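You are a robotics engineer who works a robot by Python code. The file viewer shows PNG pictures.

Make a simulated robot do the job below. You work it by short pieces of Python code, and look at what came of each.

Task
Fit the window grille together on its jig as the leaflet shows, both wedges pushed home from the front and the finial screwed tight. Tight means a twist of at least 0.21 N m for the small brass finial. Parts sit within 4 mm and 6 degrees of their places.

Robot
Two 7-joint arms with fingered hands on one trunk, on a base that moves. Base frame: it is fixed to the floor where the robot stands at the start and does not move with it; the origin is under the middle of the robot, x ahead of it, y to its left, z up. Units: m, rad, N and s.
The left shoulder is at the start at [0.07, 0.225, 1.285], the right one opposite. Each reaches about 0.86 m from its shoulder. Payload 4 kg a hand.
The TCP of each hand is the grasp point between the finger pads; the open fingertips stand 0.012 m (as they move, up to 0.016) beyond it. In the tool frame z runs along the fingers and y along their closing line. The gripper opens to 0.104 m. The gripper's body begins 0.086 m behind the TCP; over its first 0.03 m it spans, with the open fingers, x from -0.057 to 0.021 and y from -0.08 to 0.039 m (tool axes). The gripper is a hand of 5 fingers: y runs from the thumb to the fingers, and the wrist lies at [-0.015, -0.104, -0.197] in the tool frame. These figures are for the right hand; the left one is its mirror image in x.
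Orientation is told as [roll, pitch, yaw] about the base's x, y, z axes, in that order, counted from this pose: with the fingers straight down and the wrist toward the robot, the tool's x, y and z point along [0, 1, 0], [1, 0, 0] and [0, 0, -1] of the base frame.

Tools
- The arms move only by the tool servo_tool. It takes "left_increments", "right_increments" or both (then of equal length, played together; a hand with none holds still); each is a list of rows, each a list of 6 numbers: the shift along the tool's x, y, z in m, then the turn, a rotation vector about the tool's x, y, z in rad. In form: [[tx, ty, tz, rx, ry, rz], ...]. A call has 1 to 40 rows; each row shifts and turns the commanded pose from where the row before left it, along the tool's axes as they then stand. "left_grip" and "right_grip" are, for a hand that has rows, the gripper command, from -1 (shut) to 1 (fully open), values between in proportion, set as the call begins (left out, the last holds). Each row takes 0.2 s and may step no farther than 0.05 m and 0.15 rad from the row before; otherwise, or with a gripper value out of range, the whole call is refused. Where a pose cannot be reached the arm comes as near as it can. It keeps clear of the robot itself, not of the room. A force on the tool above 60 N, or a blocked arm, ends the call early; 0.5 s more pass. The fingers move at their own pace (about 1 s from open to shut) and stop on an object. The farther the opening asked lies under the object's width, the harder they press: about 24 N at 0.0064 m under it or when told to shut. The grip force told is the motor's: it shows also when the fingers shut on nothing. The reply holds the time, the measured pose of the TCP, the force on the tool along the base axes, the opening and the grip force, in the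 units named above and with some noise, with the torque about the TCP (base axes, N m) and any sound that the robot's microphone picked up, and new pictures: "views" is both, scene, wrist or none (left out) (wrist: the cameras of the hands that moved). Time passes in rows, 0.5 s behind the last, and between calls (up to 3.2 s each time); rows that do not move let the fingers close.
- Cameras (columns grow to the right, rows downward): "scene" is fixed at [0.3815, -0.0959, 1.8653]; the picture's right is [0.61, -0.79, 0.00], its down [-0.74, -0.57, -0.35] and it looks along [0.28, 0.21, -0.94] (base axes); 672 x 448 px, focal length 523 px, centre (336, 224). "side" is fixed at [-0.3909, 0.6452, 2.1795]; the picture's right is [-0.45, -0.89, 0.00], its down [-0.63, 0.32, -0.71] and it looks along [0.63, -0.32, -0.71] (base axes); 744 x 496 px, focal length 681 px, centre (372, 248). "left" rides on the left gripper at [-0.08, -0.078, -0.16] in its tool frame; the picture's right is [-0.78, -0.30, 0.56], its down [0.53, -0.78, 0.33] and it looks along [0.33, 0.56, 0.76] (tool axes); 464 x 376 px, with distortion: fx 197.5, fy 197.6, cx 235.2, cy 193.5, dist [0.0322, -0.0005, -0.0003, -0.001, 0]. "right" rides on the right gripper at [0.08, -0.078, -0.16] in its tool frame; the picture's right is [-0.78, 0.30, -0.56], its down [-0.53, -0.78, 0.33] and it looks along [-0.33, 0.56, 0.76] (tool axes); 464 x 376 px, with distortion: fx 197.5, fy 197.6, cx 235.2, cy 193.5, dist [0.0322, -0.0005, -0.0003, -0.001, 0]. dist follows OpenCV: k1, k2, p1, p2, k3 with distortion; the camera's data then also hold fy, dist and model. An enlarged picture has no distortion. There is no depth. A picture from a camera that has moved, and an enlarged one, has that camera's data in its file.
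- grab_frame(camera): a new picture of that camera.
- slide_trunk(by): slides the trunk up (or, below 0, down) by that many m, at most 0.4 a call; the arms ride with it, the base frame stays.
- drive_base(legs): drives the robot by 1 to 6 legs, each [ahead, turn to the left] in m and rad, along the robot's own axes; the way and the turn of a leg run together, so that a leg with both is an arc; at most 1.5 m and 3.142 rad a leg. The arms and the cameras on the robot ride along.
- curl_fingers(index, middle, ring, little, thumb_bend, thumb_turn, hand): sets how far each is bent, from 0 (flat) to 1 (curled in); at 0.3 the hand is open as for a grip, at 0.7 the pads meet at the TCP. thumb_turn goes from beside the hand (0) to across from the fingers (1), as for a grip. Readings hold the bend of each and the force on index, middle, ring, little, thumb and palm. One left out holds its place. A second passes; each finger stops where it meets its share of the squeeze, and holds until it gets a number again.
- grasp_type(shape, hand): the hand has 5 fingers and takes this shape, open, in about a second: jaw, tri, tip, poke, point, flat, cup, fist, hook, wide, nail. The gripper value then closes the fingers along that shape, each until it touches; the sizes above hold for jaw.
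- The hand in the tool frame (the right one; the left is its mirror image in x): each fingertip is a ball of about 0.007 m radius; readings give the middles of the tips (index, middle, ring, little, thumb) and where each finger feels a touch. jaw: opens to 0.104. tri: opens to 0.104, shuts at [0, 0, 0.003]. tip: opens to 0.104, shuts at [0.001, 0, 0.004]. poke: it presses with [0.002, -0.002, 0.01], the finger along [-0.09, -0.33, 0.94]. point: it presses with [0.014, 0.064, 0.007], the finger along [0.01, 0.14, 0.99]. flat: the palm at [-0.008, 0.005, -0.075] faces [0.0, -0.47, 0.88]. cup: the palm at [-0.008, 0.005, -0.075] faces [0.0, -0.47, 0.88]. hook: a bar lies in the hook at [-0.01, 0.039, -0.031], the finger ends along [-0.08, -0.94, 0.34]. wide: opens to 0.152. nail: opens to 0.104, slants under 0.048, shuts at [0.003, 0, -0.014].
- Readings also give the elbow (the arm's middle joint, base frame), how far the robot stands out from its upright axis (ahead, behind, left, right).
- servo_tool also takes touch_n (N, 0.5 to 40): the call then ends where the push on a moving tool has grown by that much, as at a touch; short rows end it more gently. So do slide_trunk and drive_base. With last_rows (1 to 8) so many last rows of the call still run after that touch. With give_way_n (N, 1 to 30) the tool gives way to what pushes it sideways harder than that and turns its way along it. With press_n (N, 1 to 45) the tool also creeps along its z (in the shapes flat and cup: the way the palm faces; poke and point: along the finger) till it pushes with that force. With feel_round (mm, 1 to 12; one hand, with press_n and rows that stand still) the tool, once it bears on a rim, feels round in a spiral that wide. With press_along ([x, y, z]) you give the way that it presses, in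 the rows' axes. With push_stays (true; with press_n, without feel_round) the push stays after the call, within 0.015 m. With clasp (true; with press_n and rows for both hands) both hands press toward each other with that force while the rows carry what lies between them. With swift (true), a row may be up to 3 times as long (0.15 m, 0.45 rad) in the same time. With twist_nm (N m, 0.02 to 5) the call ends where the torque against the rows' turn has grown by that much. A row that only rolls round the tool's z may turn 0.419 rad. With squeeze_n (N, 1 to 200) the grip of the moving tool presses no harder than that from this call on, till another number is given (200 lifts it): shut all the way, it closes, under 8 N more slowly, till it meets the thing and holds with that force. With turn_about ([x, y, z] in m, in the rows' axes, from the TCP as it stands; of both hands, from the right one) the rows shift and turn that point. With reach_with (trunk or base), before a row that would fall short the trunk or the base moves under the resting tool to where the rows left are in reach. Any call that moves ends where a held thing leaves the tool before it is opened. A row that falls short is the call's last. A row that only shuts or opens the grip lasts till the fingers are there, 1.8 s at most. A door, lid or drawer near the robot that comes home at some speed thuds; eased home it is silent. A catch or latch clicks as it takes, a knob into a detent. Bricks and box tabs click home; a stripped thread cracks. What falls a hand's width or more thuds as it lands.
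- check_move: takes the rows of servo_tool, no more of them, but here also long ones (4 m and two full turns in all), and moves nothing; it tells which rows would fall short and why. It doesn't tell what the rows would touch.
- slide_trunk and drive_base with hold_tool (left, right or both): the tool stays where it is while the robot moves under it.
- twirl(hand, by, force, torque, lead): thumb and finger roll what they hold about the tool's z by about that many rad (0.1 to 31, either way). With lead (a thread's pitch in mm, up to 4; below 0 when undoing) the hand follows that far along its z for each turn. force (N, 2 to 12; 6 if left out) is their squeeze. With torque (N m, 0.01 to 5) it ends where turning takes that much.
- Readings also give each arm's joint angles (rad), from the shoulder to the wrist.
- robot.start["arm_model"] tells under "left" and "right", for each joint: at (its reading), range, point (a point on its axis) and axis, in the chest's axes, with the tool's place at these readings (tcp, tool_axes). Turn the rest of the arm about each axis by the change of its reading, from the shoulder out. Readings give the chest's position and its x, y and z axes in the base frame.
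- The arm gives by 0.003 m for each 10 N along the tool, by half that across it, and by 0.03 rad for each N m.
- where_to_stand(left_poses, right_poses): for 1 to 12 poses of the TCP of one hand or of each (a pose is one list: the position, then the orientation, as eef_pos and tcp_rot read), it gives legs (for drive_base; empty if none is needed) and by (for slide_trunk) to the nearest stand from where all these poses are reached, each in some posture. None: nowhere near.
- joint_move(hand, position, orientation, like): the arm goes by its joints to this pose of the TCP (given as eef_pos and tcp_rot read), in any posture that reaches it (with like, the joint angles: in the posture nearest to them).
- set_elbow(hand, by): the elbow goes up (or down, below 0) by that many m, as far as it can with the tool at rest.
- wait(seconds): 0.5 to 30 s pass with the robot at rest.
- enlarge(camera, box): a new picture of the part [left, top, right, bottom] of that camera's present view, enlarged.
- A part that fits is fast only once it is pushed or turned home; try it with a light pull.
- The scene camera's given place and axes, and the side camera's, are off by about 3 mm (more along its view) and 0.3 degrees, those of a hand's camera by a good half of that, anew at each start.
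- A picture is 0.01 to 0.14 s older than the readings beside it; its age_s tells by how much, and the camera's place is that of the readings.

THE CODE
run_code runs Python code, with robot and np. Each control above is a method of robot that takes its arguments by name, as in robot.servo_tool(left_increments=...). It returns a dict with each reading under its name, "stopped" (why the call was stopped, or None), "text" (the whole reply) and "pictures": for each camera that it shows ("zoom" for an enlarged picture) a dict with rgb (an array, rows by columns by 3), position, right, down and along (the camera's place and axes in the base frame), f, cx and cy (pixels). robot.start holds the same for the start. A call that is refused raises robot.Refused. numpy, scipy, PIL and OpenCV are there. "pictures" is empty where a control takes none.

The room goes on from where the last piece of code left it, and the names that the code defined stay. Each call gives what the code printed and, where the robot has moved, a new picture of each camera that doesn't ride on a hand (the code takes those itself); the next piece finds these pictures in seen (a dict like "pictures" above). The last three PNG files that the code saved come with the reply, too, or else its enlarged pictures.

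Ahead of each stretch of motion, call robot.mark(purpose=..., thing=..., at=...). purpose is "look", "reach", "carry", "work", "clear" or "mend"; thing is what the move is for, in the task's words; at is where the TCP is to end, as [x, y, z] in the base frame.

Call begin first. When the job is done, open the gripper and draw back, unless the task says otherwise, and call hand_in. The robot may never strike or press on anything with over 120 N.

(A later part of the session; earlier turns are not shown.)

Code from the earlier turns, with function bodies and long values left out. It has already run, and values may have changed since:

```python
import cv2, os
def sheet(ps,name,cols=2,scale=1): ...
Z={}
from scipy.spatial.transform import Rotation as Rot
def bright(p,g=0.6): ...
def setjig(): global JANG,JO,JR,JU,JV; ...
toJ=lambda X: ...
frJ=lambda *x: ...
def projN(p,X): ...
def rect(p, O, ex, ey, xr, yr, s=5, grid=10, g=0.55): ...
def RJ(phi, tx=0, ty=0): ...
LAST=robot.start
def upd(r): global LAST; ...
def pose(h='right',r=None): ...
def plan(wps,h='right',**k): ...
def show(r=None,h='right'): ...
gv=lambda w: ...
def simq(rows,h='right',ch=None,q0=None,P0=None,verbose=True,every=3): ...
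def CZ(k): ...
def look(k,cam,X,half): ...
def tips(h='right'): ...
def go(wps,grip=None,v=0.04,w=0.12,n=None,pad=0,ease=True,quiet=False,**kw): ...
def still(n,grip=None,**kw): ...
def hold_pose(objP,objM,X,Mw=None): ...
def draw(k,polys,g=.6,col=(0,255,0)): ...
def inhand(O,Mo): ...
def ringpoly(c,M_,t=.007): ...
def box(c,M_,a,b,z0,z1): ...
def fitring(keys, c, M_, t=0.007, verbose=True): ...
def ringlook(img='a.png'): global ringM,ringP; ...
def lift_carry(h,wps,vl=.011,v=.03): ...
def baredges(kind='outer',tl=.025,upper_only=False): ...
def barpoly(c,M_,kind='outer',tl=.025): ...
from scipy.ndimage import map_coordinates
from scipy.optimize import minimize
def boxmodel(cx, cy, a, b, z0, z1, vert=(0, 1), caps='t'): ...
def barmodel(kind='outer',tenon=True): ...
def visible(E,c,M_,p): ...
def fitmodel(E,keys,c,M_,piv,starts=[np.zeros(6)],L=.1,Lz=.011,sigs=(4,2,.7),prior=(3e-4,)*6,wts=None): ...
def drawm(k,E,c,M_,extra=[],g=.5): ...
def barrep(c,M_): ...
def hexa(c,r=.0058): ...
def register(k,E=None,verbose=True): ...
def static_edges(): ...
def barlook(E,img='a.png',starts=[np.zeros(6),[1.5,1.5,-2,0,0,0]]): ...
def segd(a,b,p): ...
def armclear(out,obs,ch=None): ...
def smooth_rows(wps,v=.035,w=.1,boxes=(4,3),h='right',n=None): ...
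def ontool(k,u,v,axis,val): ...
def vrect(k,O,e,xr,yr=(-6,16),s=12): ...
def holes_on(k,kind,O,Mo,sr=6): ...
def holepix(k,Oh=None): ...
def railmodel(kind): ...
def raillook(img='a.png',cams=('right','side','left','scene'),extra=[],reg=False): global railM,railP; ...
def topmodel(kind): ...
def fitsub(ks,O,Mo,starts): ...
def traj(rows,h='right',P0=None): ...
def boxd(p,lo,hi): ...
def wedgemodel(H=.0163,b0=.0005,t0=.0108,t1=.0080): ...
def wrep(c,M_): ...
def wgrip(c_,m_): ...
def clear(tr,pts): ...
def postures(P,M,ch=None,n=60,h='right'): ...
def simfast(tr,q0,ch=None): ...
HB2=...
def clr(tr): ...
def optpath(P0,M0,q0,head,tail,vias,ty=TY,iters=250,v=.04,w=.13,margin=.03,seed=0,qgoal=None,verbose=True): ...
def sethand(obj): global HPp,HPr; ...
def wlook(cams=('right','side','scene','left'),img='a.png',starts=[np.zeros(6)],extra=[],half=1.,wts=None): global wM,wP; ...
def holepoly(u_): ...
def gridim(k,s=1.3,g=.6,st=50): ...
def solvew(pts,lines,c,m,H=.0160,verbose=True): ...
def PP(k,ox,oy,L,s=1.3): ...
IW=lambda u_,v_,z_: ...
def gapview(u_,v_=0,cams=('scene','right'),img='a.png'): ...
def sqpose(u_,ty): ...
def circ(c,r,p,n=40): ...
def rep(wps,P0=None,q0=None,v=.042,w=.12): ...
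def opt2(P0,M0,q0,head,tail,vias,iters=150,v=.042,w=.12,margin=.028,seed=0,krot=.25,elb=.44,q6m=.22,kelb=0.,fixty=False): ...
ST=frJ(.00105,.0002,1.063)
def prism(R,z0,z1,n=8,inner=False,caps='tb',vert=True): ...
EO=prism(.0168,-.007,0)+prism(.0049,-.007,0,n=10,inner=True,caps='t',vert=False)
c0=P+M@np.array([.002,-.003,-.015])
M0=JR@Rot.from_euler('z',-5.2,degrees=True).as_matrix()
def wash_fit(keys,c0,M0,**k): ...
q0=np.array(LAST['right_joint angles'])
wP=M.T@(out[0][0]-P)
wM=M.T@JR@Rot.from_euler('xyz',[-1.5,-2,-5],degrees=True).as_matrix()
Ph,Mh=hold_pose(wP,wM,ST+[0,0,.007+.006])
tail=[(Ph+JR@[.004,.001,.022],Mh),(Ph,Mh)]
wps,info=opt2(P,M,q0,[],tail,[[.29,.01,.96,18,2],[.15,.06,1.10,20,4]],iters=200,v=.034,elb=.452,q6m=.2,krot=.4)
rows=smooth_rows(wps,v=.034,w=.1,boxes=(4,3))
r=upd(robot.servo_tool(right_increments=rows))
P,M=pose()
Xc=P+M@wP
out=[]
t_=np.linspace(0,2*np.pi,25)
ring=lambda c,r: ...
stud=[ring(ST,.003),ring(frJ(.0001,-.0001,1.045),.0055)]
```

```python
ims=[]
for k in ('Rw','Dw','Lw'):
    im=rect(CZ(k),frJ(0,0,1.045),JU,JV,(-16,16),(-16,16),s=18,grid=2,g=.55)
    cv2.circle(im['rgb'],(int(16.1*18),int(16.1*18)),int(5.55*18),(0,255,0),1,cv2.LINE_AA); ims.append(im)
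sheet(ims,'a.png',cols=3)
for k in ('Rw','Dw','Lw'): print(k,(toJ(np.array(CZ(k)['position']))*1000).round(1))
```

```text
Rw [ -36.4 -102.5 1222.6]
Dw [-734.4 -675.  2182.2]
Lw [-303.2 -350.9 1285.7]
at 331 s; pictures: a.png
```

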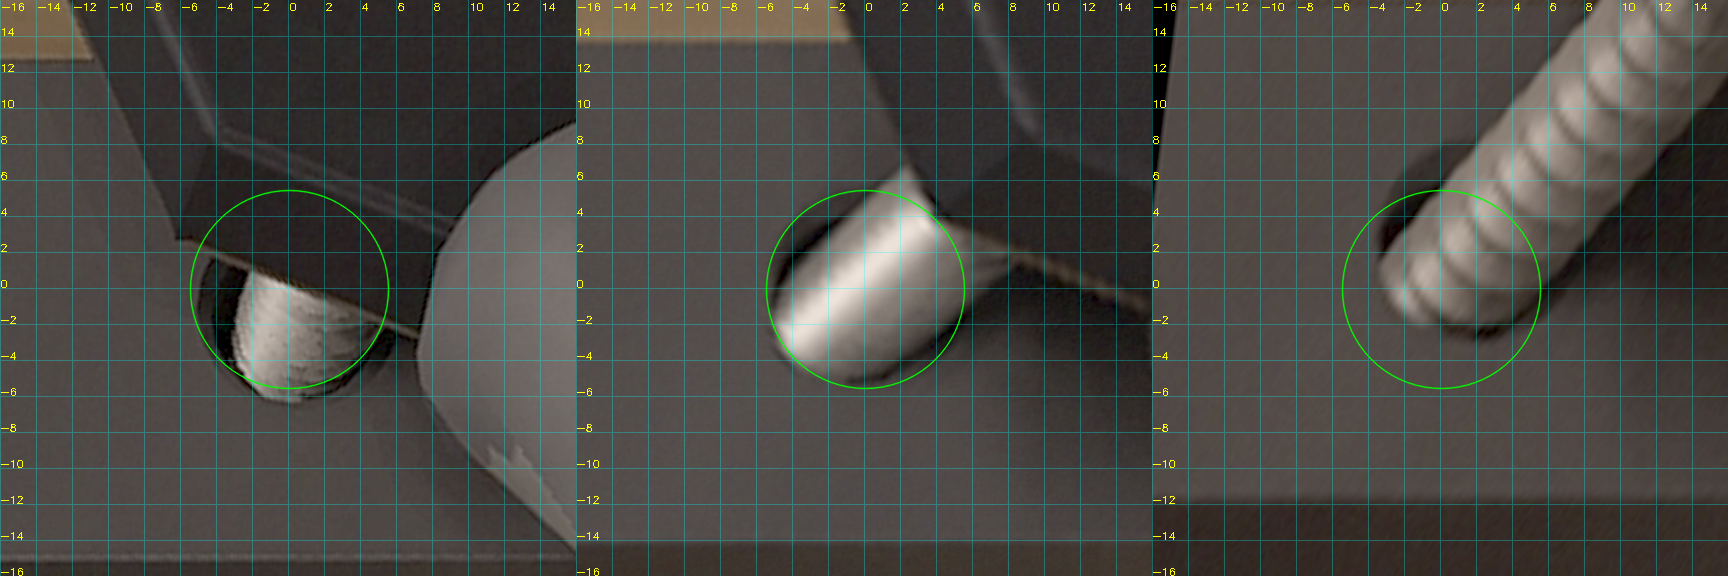

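```python
P,M=pose(); Xc=P+M@np.array([.0015,-.004,-.0143])
dR=JR@Rot.from_euler('xyz',[-.2,-.7,-1.6],degrees=True).as_matrix()@JR.T
M2=dR@M; Pa=Xc+JR@[-.00005,-.0026,-.0015]-M2@np.array([.0015,-.004,-.0143])
rows=plan([(Pa,M2)],v=.002,ease=False)
rows+=[list(M2.T@np.array([0,0,-d]))+[0,0,0] for d in [.002,.003,.003,.004,.004,.003,.002,.001]]
print(len(rows))
r=upd(robot.servo_tool(right_increments=rows,touch_n=2)); show(r); print(r.get('right_touch'))
P,M=pose(); Xc=P+M@wP
look('Rw','right',Xc,40); look('Dw','side',Xc,14); look('Lw','left',Xc,20)
out=[]
for keys in (['Rw'],['Dw'],['Lw']):
    c,Mo=wash_fit(keys,Xc,M@wM,starts=[np.zeros(6)],prior=(3e-4,3e-4,3e-3 if len(keys)==1 else 3e-4,3e-4,3e-4,3e-4)); out.append((c,Mo))
sheet([bright(Z[k],.55) for k in('Rw','Dw','Lw')],'a.png',cols=2)
```

```text
10
t 333.4 stopped stopped in row 10 (right hand): the force on the tool changed by as much as was asked; the commanded pose now lies on the row's line, as far along as the tool got | TCP [   0.7    4.7 1039.8] phi,rv,ru [21.05  1.4   1.24] | F(J) [0.7 0.4 0.4] T(J) [-0.05 -0.04 -0.03] | w 0.0259 gf 5.0 ff [5.6, 0.1, 0.0, 0.0, 5.8, 0.0]
   elbow [ 0.283 -0.278  1.124] q [-0.089, 0.297, -0.367, 2.201, -0.051, -1.393, 0.492] chest z 1.4424
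    ["right joints allow a turn about the tool's z of: [0.873, -4.363]", 'stops so far: 1', "stopped in row 10 (right hand): the force on the tool changed by as much as was asked; the commanded pose now lies on the row's line, as far along as the tool got"]
[[0.0015, 0.0128, -0.0118], None, None, None, [0.0016, -0.0177, -0.0129]]
['Rw'] f -0.589 J [  -0.7   -0.7 1054. ] rot [-0.2  0.5 -0. ] tool [  3.4  -4.1 -14.3]
['Dw'] f -0.574 J [   0.1    0.  1054.2] rot [ 1.  -2.   0.3] tool [  2.4  -3.7 -14.5]
['Lw'] f -0.488 J [   1.2    1.6 1054.1] rot [ 0.5 -0.8  0.5] tool [  0.8  -2.6 -14.4]
at 333 s; pictures: scene, side, a.png
```

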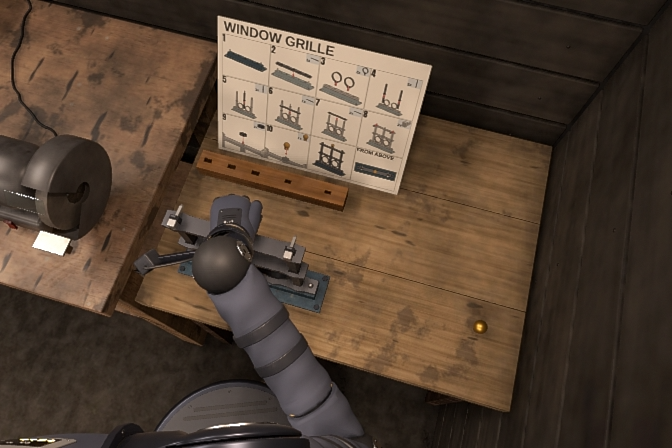

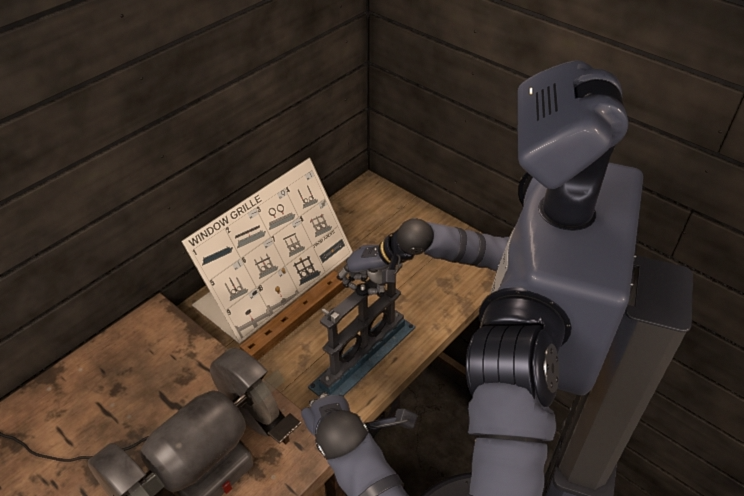

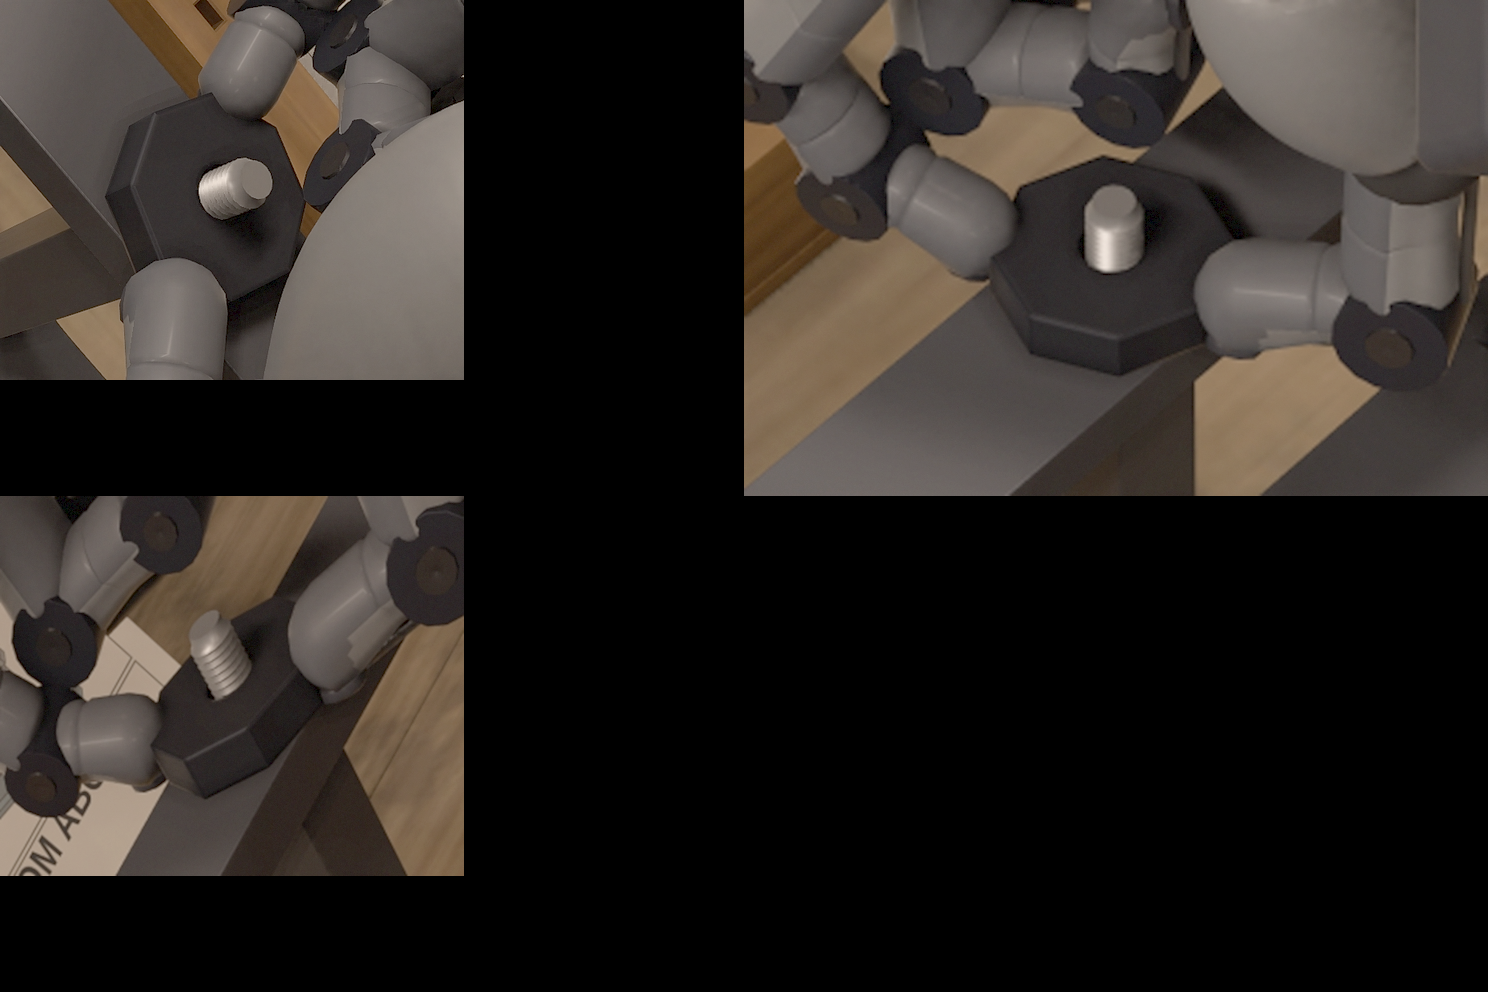

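```python
look('Sf','scene',frJ(.4713,.0197,.815),14); look('Df','side',frJ(.4713,.0197,.815),12)
def ballfit(k):
    im=np.asarray(Z[k]['rgb']).astype(float); return im
def sph_fit(k,X0,R=.012,skip=None):
    p=CZ(k); g=np.log(cv2.GaussianBlur(np.asarray(Z[k]['rgb']).astype(np.float32),(0,0),.9)+6)
    gx,gy=cv2.Sobel(g,cv2.CV_32F,1,0),cv2.Sobel(g,cv2.CV_32F,0,1); J=np.stack([(gx*gx).sum(2),(gx*gy).sum(2),(gy*gy).sum(2)]); mag=J[0]+J[2]+1e-6; G=J/mag*np.minimum(mag**.25,.9)
    d=X0-np.array(p['position']); d/=np.linalg.norm(d); a=np.cross(d,[0,0,1.]); a/=np.linalg.norm(a); b=np.cross(d,a)
    x=np.zeros(3)
    for sg in (6,3,1):
        GG=[cv2.GaussianBlur(G[i],(0,0),sg) for i in range(3)]
        def cost(x):
            c=X0+(x[0]*a+x[1]*b)/1000; pts=circ(c,R+x[2]/1000,p,72); u,v=projN(p,pts); uc,vc=projN(p,c[None]); nx,ny=u-uc,v-vc; nn=np.hypot(nx,ny); nx/=nn; ny/=nn
            A,B,D=[map_coordinates(q,[v-.5,u-.5],order=1) for q in GG]; return -(2*(A*nx*nx+2*B*nx*ny+D*ny*ny)-(A+D)).mean()+.02*x[2]**2
        x=minimize(cost,x,method='Powell',options=dict(xtol=.02,ftol=1e-4)).x
    return X0+(x[0]*a+x[1]*b)/1000,R+x[2]/1000,np.array(p['position'])
def cross_rays(L):
    A=np.zeros((3,3)); B=np.zeros(3)
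    for c,R,o in L:
        d=(c-o)/np.linalg.norm(c-o); Q=np.eye(3)-np.outer(d,d); A+=Q; B+=Q@o
    return np.linalg.solve(A,B)
X0=frJ(.4713,.0197,.821); L=[sph_fit(k,X0) for k in('Sf','Df')]
FC=cross_rays(L); print([( (toJ(c)*1000).round(1),round(R*1000,2)) for c,R,o in L],toJ(FC)*1000)
sheet([draw(k,[circ(c,R,CZ(k)),ring(np.r_[FC[:2],.7995],.008)]) for k,(c,R,o) in zip(('Sf','Df'),L)],'a.png',cols=2)
P,M=pose(); q0=np.array(LAST['right_joint angles'])
head=[(P+[0,0,.045],RJ(21))]
resf={}
for ph in (-15,-40,-65):
    tail=[(frJ(.4713,.0197,.87),RJ(ph))]
    resf[ph]=opt2(P,M,q0,head,tail,[[.12,.06,1.11,21+(ph-21)*.25,0],[.33,.06,1.0,21+(ph-21)*.7,0]],iters=120,krot=.3)
    q1=resf[ph][1]['q']; rep([(frJ(.4713,.0197,.824),RJ(ph))],tail[0],q1,v=.006)
```

```text
[(array([473.4,  19.7, 821.4]), np.float64(11.86)), (array([471.2,  17.7, 819.9]), np.float64(12.23))] [474.8726  20.5284 815.5045]
0.991 [[0.107, 0.053, 1.101, 9.708, 0.452], [0.316, 0.046, 0.967, -5.703, 0.065]] {'L': 0.601, 'rot': 0.66, 'n': 15, 'err': 0.0001, 'mg': array([0.59, 0.68, 2.08, 0.2 , 2.26, 0.38, 2.53]), 'q6': 0.55, 'elb': 0.405, 'clr': -0.005, 'hu': 0.53, 'q': array([-0.566,  0.528,  0.483,  1.437,  0.604, -0.551,  0.21 ])}
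 n 8 err 0.0001 mg [0.6  0.93 2.09 1.1  2.23 1.47 2.8 ] q6 -0.54 -0.42 elb 0.404 wr 0.459 clr 0.022 hand u 0.53 qend [-0.48  0.53  0.39  1.25  0.64 -0.42  0.15]
1.104 [[0.086, 0.048, 1.101, 7.09, 0.531], [0.321, 0.057, 0.977, -24.866, 0.72]] {'L': 0.601, 'rot': 1.09, 'n': 15, 'err': 0.0, 'mg': array([0.72, 0.68, 2.  , 0.2 , 2.76, 0.36, 2.28]), 'q6': 0.8, 'elb': 0.349, 'clr': -0.005, 'hu': 0.53, 'q': array([-0.43 ,  0.352,  0.568,  1.508,  0.104, -0.796,  0.722])}
 n 8 err 0.0001 mg [0.73 0.74 2.   1.03 2.76 1.23 2.27] q6 -0.78 -0.66 elb 0.348 wr 0.416 clr 0.022 hand u 0.53 qend [-0.36  0.34  0.54  1.32  0.05 -0.66  0.73]
1.232 [[0.115, 0.046, 1.103, -4.081, 2.148], [0.316, 0.043, 0.965, -42.354, 0.344]] {'L': 0.601, 'rot': 1.53, 'n': 15, 'err': 0.0, 'mg': array([0.81, 0.64, 1.99, 0.17, 2.67, 0.32, 1.86]), 'q6': 1.06, 'elb': 0.315, 'clr': -0.004, 'hu': 0.524, 'q': array([-0.294,  0.281,  0.574,  1.497, -0.191, -1.064,  1.137])}
 n 8 err 0.0001 mg [0.86 0.68 2.   1.04 2.61 0.96 1.81] q6 -1.05 -0.93 elb 0.314 wr 0.383 clr 0.022 hand u 0.524 qend [-0.24  0.28  0.55  1.31 -0.25 -0.93  1.19]
at 333 s; pictures: a.png
```

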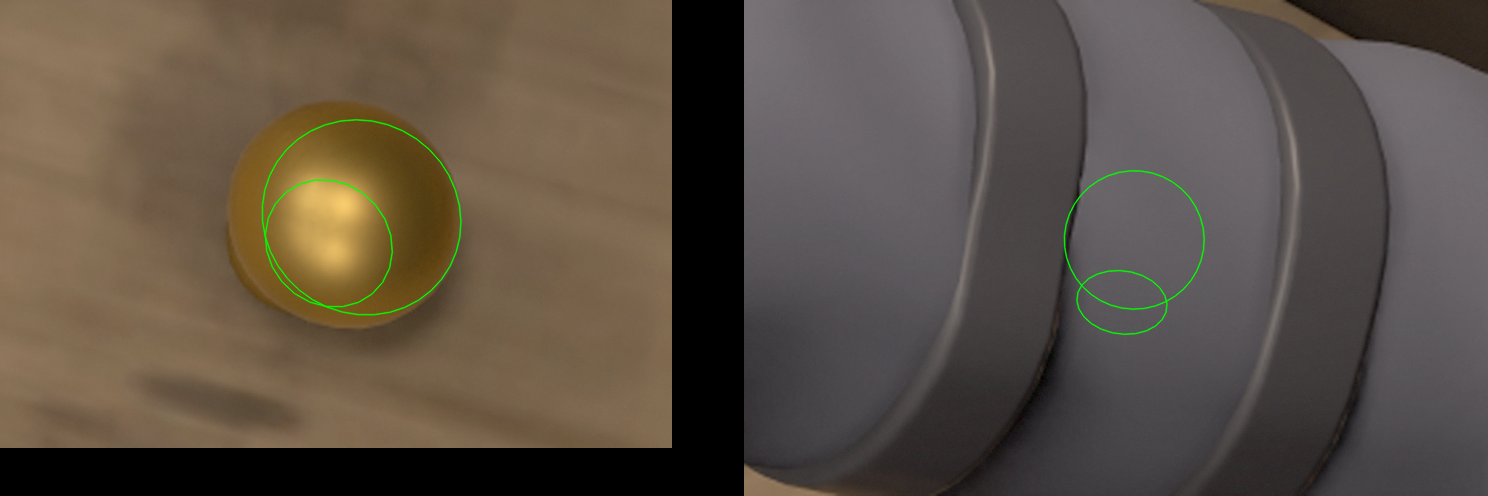

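```python
c,R,o=sph_fit('Sf',X0,R=.014); d=(c-o)/np.linalg.norm(c-o); FC=o+d*(.823-o[2])/d[2]; print(toJ(FC)*1000,R*1000)
sheet([draw('Sf',[circ(c,R,CZ('Sf')),ring(np.r_[FC[:2],.7995],.009)])],'b.png',cols=1)
P,M=pose()
wps=[(P+[0,0,.045],RJ(20)),(frJ(.107,.053,1.105),RJ(9.7)),(frJ(.316,.046,.975),RJ(-5.7)),(np.r_[FC[:2],.866],RJ(-15))]
robot.mark(purpose='clear',thing='washer',at=wps[0][0].tolist())
r=still(2,grip=gv(.042))
robot.mark(purpose='reach',thing='finial',at=(FC+[0,0,.003]).tolist())
rows=smooth_rows(wps,v=.042,w=.12,boxes=(3,2)); T=traj(rows); print([(toJ(p)*1000).round(0).tolist() for p,m in T[:7]])
r=upd(robot.servo_tool(right_increments=rows)); show(r)
look('Sf2','scene',FC,14); look('Df','side',FC,14); look('Rf','right',FC,36)
look('Ss','scene',ST,12); look('Ds','side',ST-[0,0,.008],10)
sheet([bright(Z[k],.6) for k in('Df','Rf','Ss','Ds')],'a.png',cols=2)
```

```text
[470.7722  18.911  823.    ] 13.801468035531446
t 335.1 stopped None | TCP [   1.4    5.5 1040. ] phi,rv,ru [21.05  1.44  1.35] | F(J) [ 0.2  0.  -0.5] T(J) [-0.01  0.01  0.01] | w 0.0425 gf 0.0 ff [0.0, 0.0, 0.1, 0.0, 0.1, 0.0]
   elbow [ 0.283 -0.278  1.125] q [-0.091, 0.298, -0.365, 2.203, -0.047, -1.391, 0.492] chest z 1.4425
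    ["right joints allow a turn about the tool's z of: [0.873, -4.363]", 'stops so far: 1']
[[1.0, 5.0, 1047.0], [4.0, 7.0, 1063.0], [16.0, 14.0, 1083.0], [43.0, 27.0, 1097.0], [81.0, 42.0, 1101.0], [120.0, 50.0, 1099.0], [156.0, 52.0, 1089.0]]
t 339.1 stopped None | TCP [471.7  14.  867.7] phi,rv,ru [-15.16  -0.03  -0.13] | F(J) [-0.4  0.4 -0.1] T(J) [-0.    0.02  0.03] | w 0.0425 gf 0.0 ff [0.0, 0.0, 0.1, 0.0, 0.0, 0.0]
   elbow [ 0.398 -0.364  1.191] q [-0.562, 0.506, 0.499, 1.438, 0.604, -0.559, 0.187] chest z 1.4425
    ["right joints allow a turn about the tool's z of: [3.142, -0.175]", 'stops so far: 1']
at 339 s; pictures: scene, side, b.png, a.png
```

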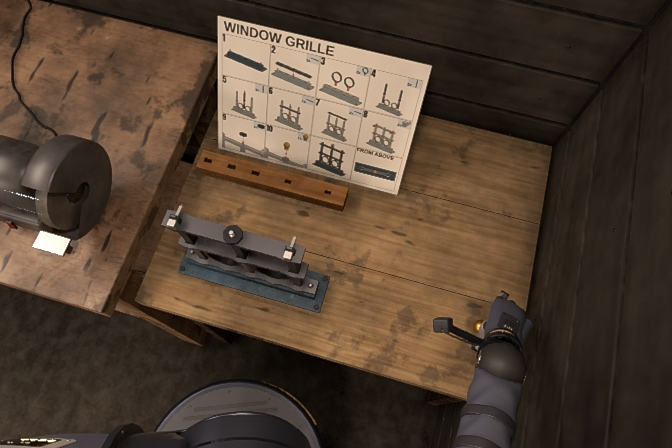

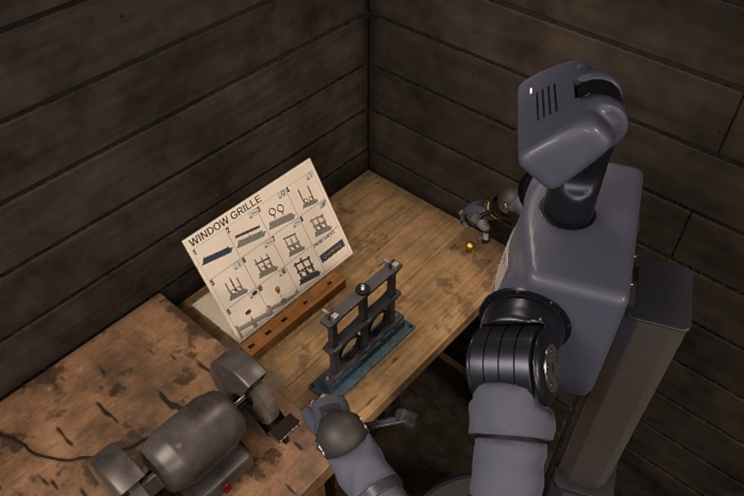

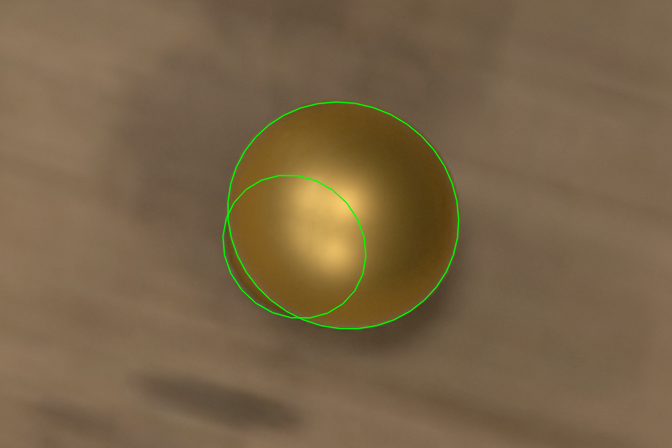

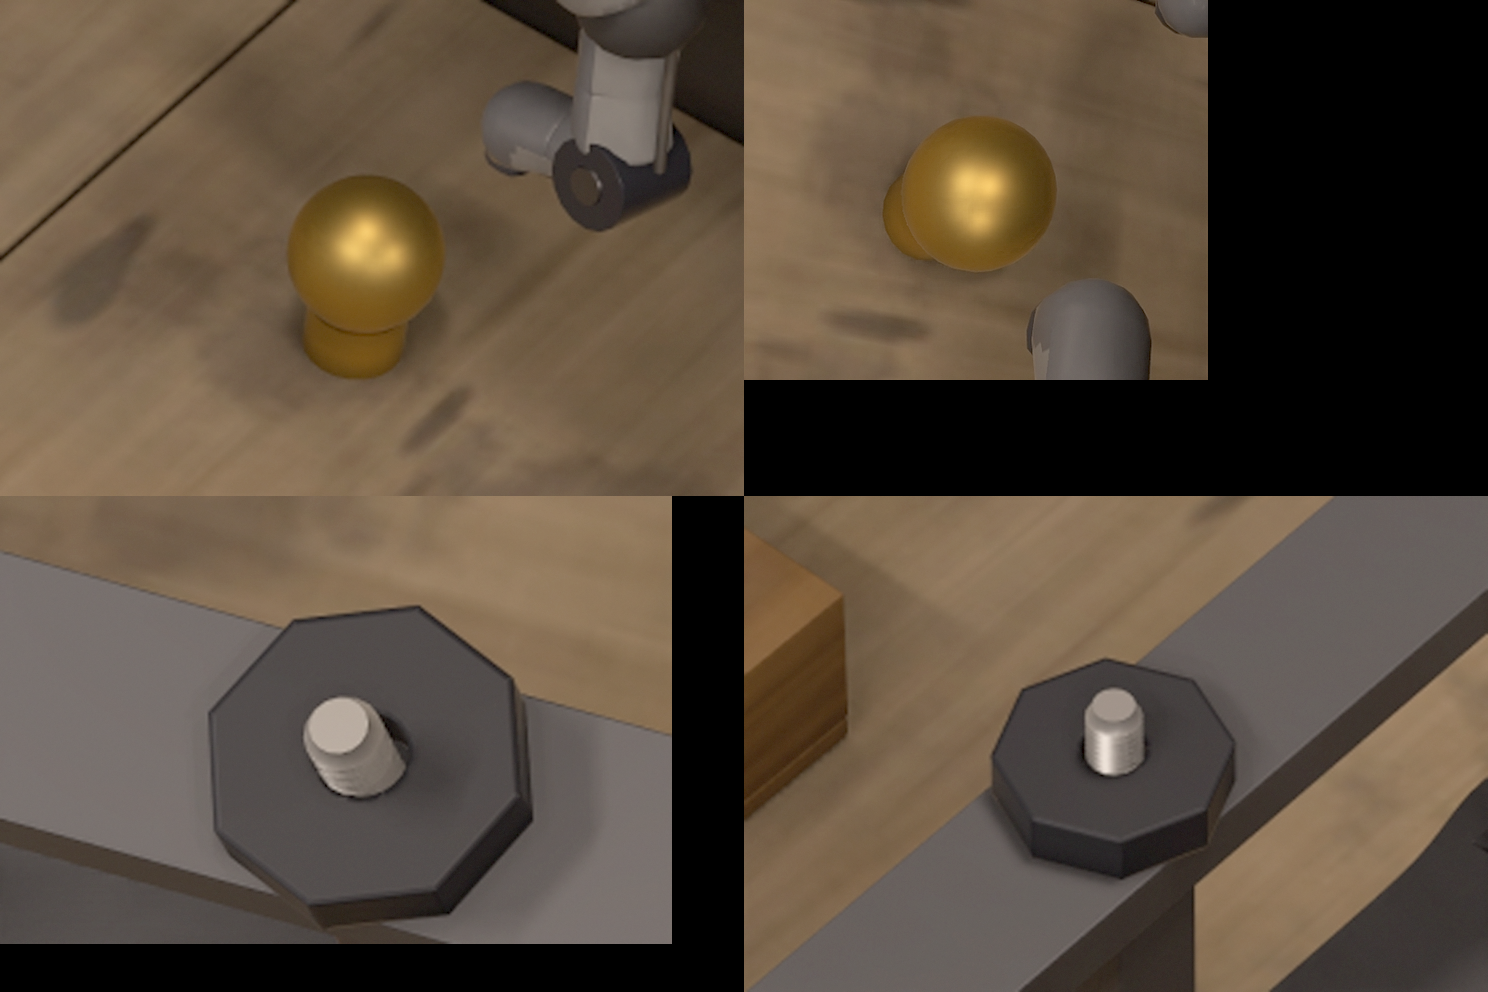

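```python
r=upd(robot.grasp_type(shape='tip',hand='right')); show(r)
look('Df','side',FC,14); look('Rf','right',FC,30)
L=[sph_fit(k,FC,R=.0139) for k in('Sf','Df','Rf')]
FC2=cross_rays(L[:2]); print([((toJ(c)*1000).round(1),round(R*1000,2)) for c,R,o in L],toJ(FC2)*1000)
c,R,o=L[2]; d=(c-o)/np.linalg.norm(c-o); FCh=o+d*(FC2[2]-o[2])/d[2]; print('hand',toJ(FCh)*1000)
def neck(c,r,z): return ring(np.r_[c[:2],z],r)
sheet([draw(k,[circ(c,R,CZ(k)),neck(cc,.009,.7995),neck(cc,.009,.811)]) for k,(c,R,o),cc in zip(('Sf','Df','Rf'),L,(FC2,FC2,FCh))],'a.png',cols=2)
cw,Mw_=wash_fit(['Ss','Ds'],frJ(.001,0,1.052),JR.copy())
ims=[rect(CZ(k),frJ(0,0,z),JU,JV,(-12,12),(-12,12),s=20,grid=2,g=.7) for k in('Ss','Ds') for z in (1.063,)]
sheet(ims,'c.png',cols=2)
```

```text
t 340.0 stopped None | TCP [471.9  14.1 867.4] phi,rv,ru [-15.16  -0.03  -0.13] | F(J) [-0.5 -0.2  0.2] T(J) [-0.01  0.02  0.  ] | w 0.0987 gf 0.0 ff [0.0, 0.0, 0.0, 0.0, 0.0, 0.0]
   elbow [ 0.398 -0.364  1.191] q [-0.562, 0.506, 0.497, 1.436, 0.604, -0.559, 0.185] chest z 1.4425
    ['stops so far: 1']
[(array([470.8,  18.9, 823. ]), np.float64(13.77)), (array([470. ,  19. , 822.4]), np.float64(13.73)), (array([471.2,  18.6, 823.1]), np.float64(13.56))] [471.0866  19.469  821.2857]
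hand [472.063   19.1594 821.2857]
['Ss', 'Ds'] f -1.41 J [   1.7    0.5 1052.9] rot [ 0.5 -1.   0.1] tool [ 450.1 -136.5 -185.7]
at 340 s; pictures: scene, side, a.png, c.png
```

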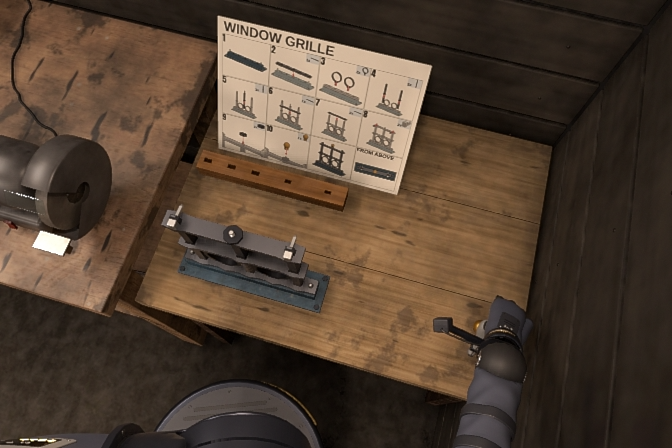

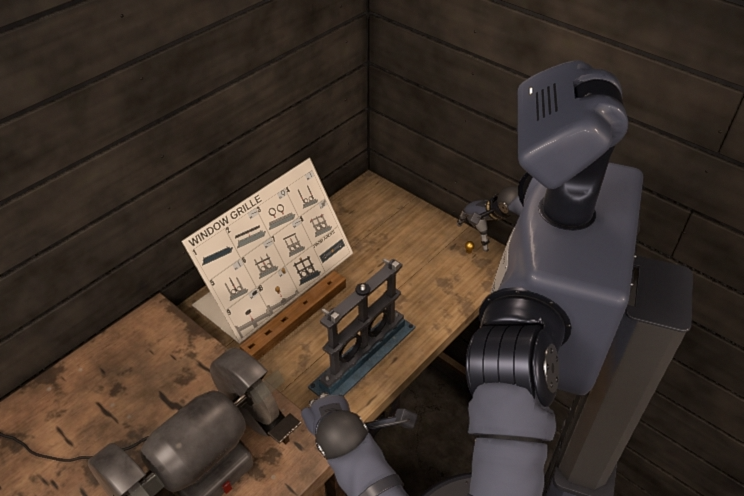

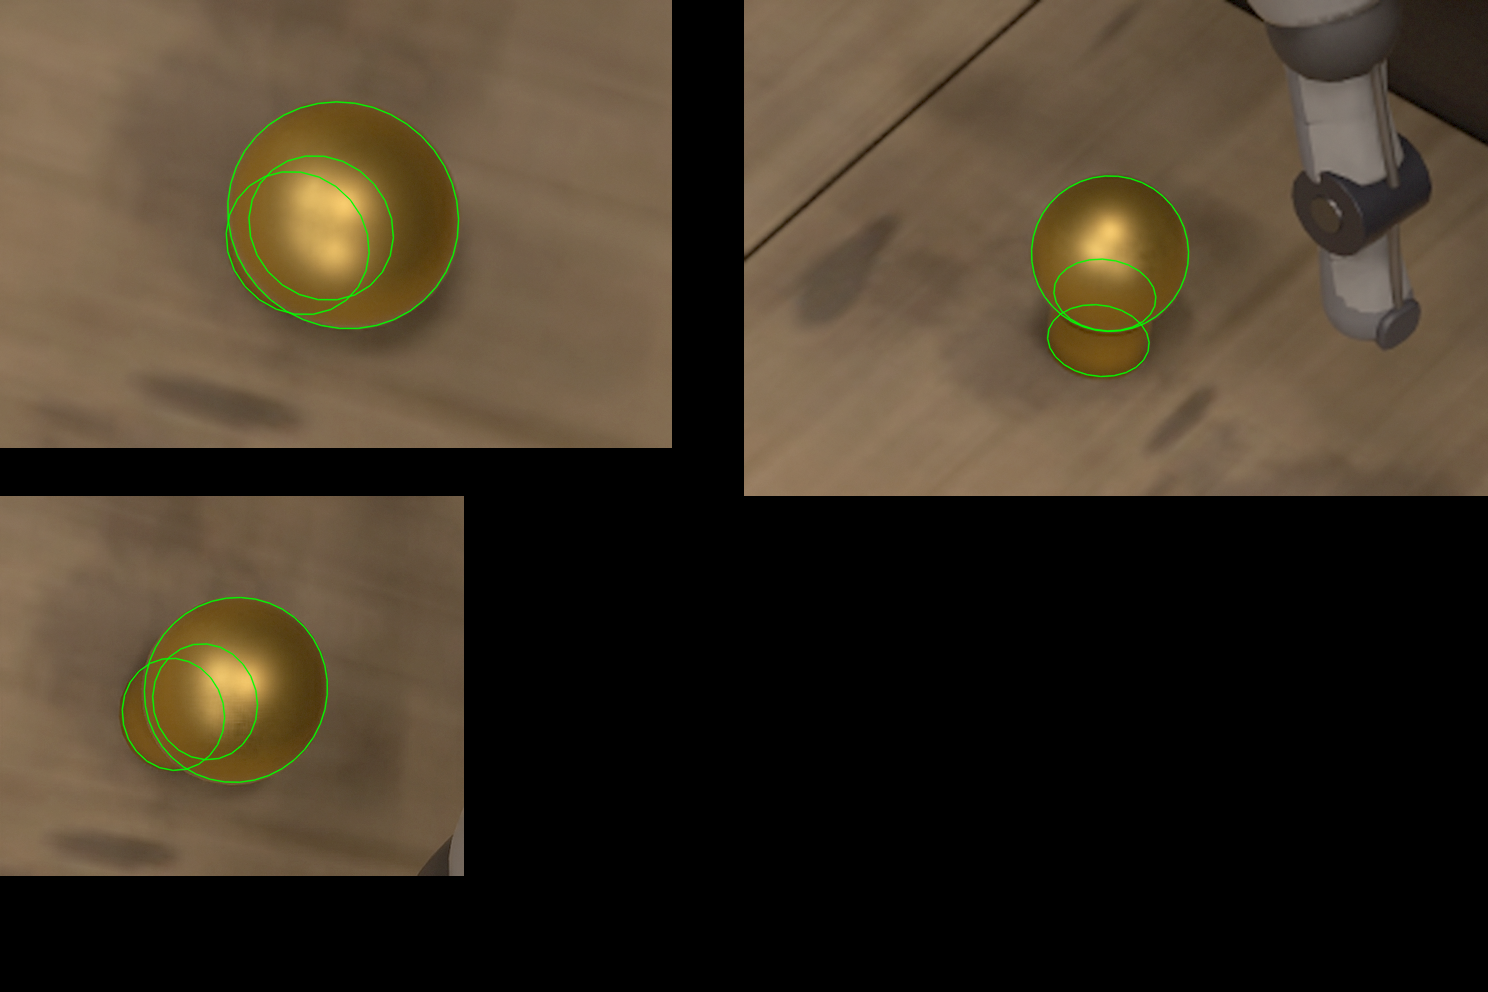

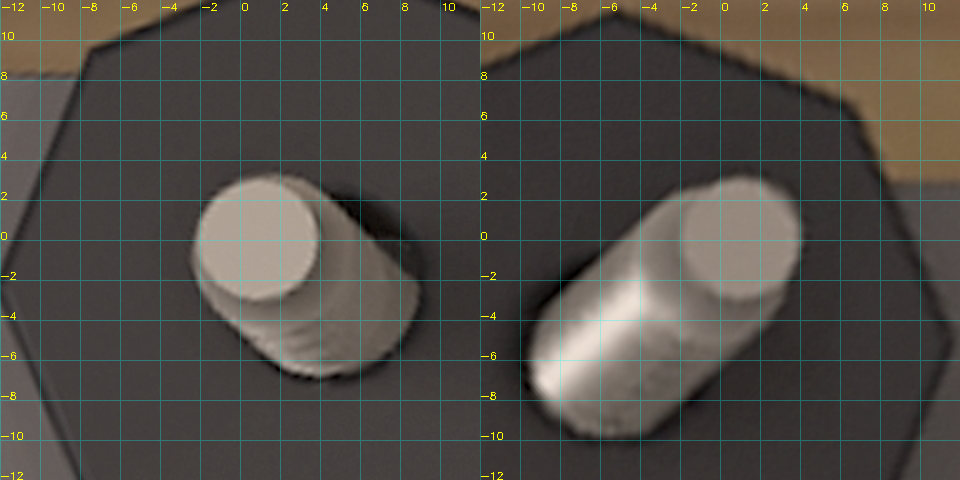

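```python
FCp=np.array([0,-.0004,.0022]); Mf=RJ(-15.1)
FCh[2]=.8215
r=go([(FCh-Mf@FCp+[0,0,.012],Mf),(FCh-Mf@FCp,Mf)],grip=gv(.038),v=.012)
print(r['right_fingertips'])
def ball_in_hand(R=.0137,X=None):
    P,M=pose(); X=P+M@FCp if X is None else X
    look('Rf','right',X,34); c,Rr,o=sph_fit('Rf',X,R=R); d=(c-o); c2=o+d*R/Rr
    print('R',round(Rr*1000,2),'tool',(M.T@(c-P)*1000).round(2),'by size',(M.T@(c2-P)*1000).round(2),'ray',(M.T@d/(M.T@d)[2]).round(3)); return c,Rr,o
c,R,o=ball_in_hand()
look('Df','side',FC,14)
tp=tips()
sheet([draw('Rf',[circ(c,R,CZ('Rf')),circ(tp[0],.007,CZ('Rf')),circ(tp[4],.007,CZ('Rf'))]),draw('Df',[circ(FC2,.0137,CZ('Df')),circ(tp[0],.007,CZ('Df')),circ(tp[4],.007,CZ('Df'))])],'a.png',cols=2)
print([(toJ(t)*1000).round(1) for t in (tp[0],tp[4],(tp[0]+tp[4])/2)])
```

```text
t 341.7 stopped None | TCP [472.1  20.  822. ] phi,rv,ru [-15.16  -0.03  -0.13] | F(J) [-0.4  0.5 -0.5] T(J) [ 0.01 -0.03 -0.04] | w 0.0378 gf 0.1 ff [0.0, 0.0, 0.0, 0.0, 0.0, 0.0]
   elbow [ 0.392 -0.341  1.178] q [-0.463, 0.515, 0.41, 1.241, 0.637, -0.438, 0.124] chest z 1.4424
    ["right joints allow a turn about the tool's z of: [2.618, -0.175]", 'stops so far: 1']
[[0.0003, 0.0251, 0.0049], [-0.0091, -0.0042, -0.047], [-0.0248, -0.0064, -0.0554], [-0.0358, -0.0079, -0.0621], [-0.0003, -0.0256, 0.003]]
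R 13.76 tool [-0.99 -0.19  1.62] by size [-0.61 -0.56  0.84] ray [-0.49   0.487  1.   ]
[array([478.4,  44.3, 817. ]), array([465.7,  -4.8, 819.1]), array([472. ,  19.7, 818.1])]
at 342 s; pictures: scene, side, a.png
```

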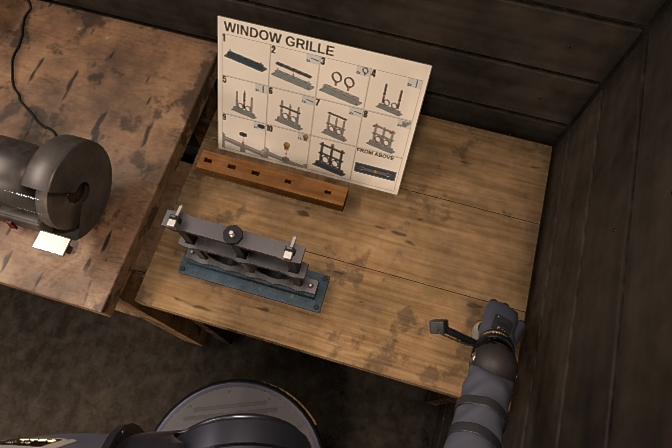

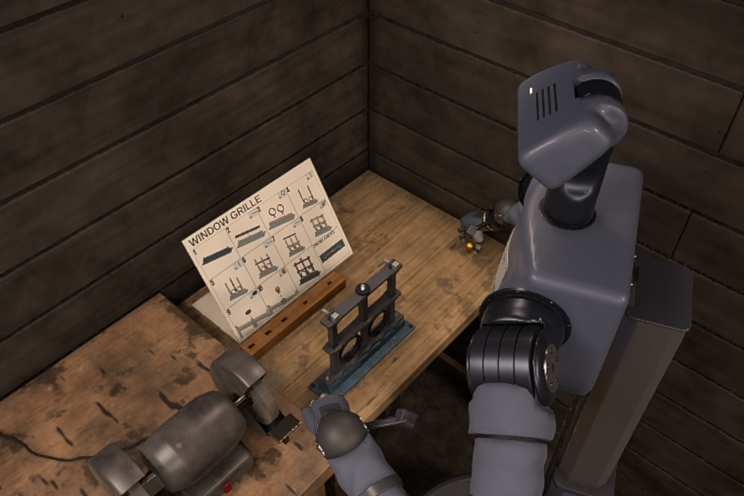

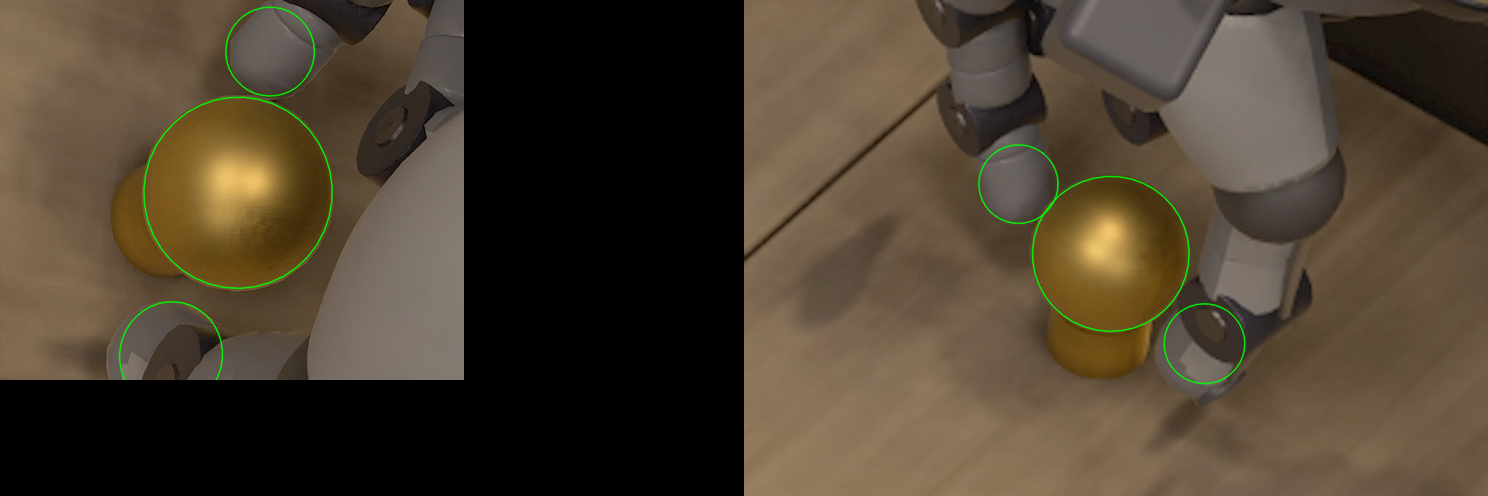

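```python
r=upd(robot.servo_tool(right_increments=[[-.0005,-.0002,-.0019,0,0,0]]+[[0.]*6]*5,right_grip=-1,squeeze_n=7)); show(r)
print(r['right_fingertips'],r.get('right_touch'))
c,R,o=ball_in_hand()
look('Df','side',FC,14)
sheet([draw('Rf',[circ(c,R,CZ('Rf'))]),draw('Df',[circ(FC2,.0137,CZ('Df')),neck(FC2,.009,.7995)])],'a.png',cols=2)
```

```text
t 343.4 stopped None | TCP [471.2  18.8 824.6] phi,rv,ru [-15.27   0.01  -0.24] | F(J) [ 0.9 -0.4  0.8] T(J) [ 0.02  0.01 -0.03] | w 0.0238 gf 7.0 ff [5.6, 0.0, 0.0, 0.1, 5.9, 0.0]
   elbow [ 0.394 -0.346  1.179] q [-0.469, 0.513, 0.414, 1.251, 0.635, -0.443, 0.127] chest z 1.4425
    ["right joints allow a turn about the tool's z of: [2.618, -0.175]", 'stops so far: 1']
[[0.0, 0.0194, 0.0034], [-0.0088, -0.0037, -0.0547], [-0.0245, -0.0066, -0.0621], [-0.0361, -0.0084, -0.0668], [0.0, -0.0189, 0.0029]] [[0.0004, 0.0133, 0.0025], None, None, None, [0.0003, -0.0126, 0.0031]]
R 13.5 tool [0.66 0.27 2.2 ] by size [-0.5   1.45  4.6 ] ray [-0.483  0.492  1.   ]
at 343 s; pictures: scene, side, a.png
```

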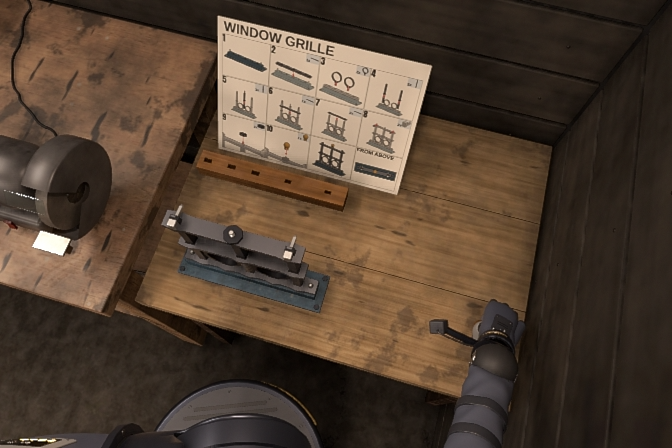

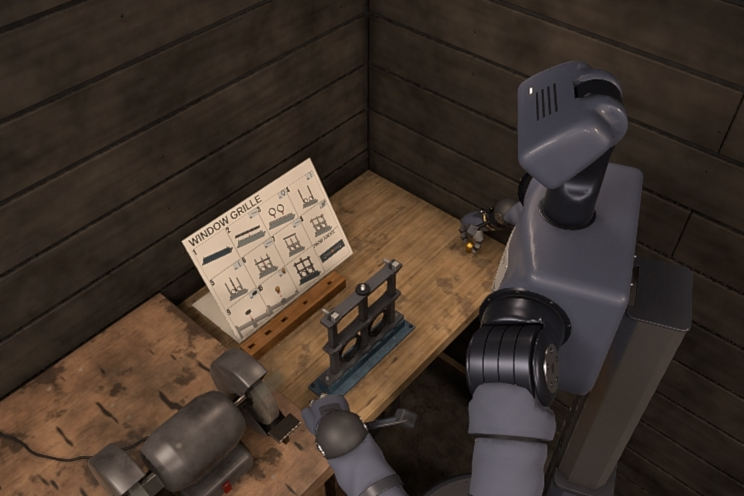

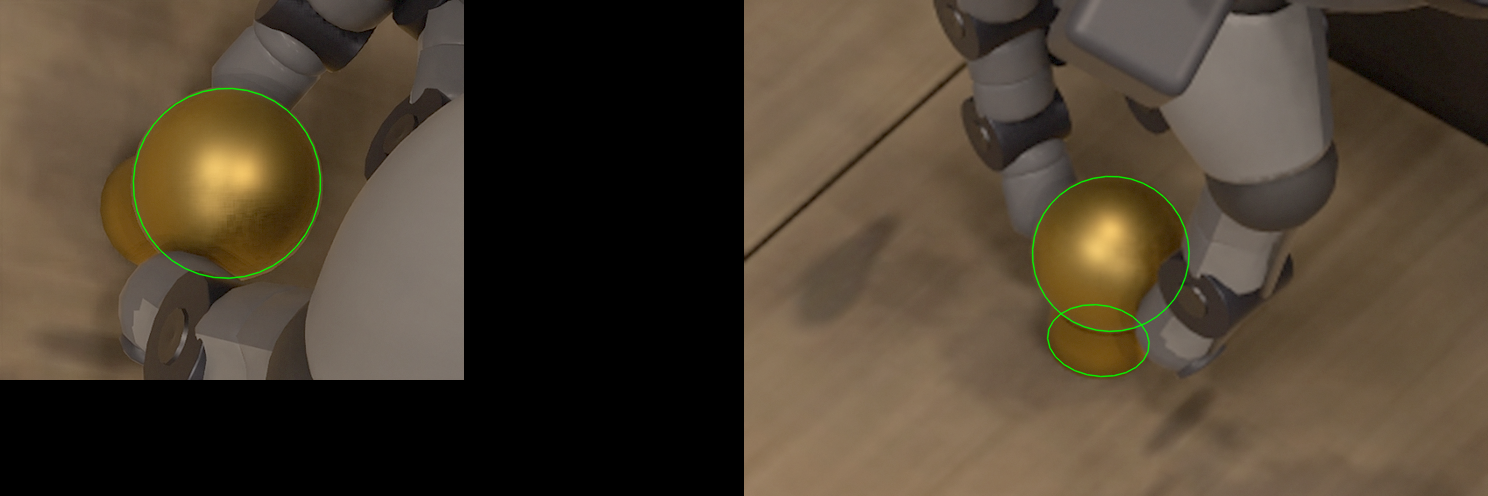

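```python
P,M=pose(); q0=np.array(LAST['right_joint angles'])
fP=np.array([.00035,.00035,.0028]); FH=.022
HB2['obj']=(np.array([0,0,.017]),.012); sethand(True)
resf={}
for ph in (95,125):
    Mh=RJ(ph); Ph=ST+[0,0,FH+.006]-Mh@fP
    head=[(P+[0,0,.03],RJ(-15))]
    tail=[(Ph+JR@[.006,.002,.02],Mh),(Ph,Mh)]
    resf[ph]=opt2(P,M,q0,head,tail,[[.33,.04,1.0,-15+(ph+15)*.3,0],[.14,.06,1.14,-15+(ph+15)*.8,0]],iters=120,krot=.4,v=.036,fixty=True,margin=.025)
    q1=resf[ph][1]['q']; P2=Ph-[0,0,.009]
    q2,S2=rep([(P2,Mh)],tail[1],q1,v=.003)
    rep([(P2,RJ(a)) for a in np.linspace(ph,20,5)[1:]],S2,q2,w=.12)
```

```text
1.524 [[0.292, 0.081, 0.987, 1.578, 0.0], [0.089, 0.07, 1.078, 67.806, 0.0]] {'L': 0.623, 'rot': 1.93, 'n': 22, 'err': 0.0, 'mg': array([0.56, 0.92, 2.07, 0.44, 1.65, 0.64, 2.41]), 'q6': 0.52, 'elb': 0.427, 'clr': 0.001, 'hu': 0.53, 'q': array([ 0.304,  0.729, -0.454,  2.036,  1.19 , -1.347, -0.588])}
Traceback (most recent call last):
  File "code194", line 11, in <module>
    q2,S2=rep([(P2,Mh)],tail[1],q1,v=.003)
          ~~~^^^^^^^^^^^^^^^^^^^^^^^^^^^^^
  File "code175", line 5, in rep
    print(' n',len(tr),'err',er.max().round(4),'mg',mg.min(0).round(2),'q6',Q[:,5].min().round(2),Q[:,5].max().round(2),'elb',E[:,0,0].max().round(3),'wr',E[:,1,0].max().round(3),'clr',d[2:-2].min().round(3),'hand u',(X[:,:,0]+HPr).max().round(3),'qend',Q[-1].round(2))
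                                                                                                                                                                                         ~~~~~~~~~~~^^
ValueError: zero-size array to reduction operation minimum which has no identity
at 343 s; pictures: none, as the robot has not moved
```

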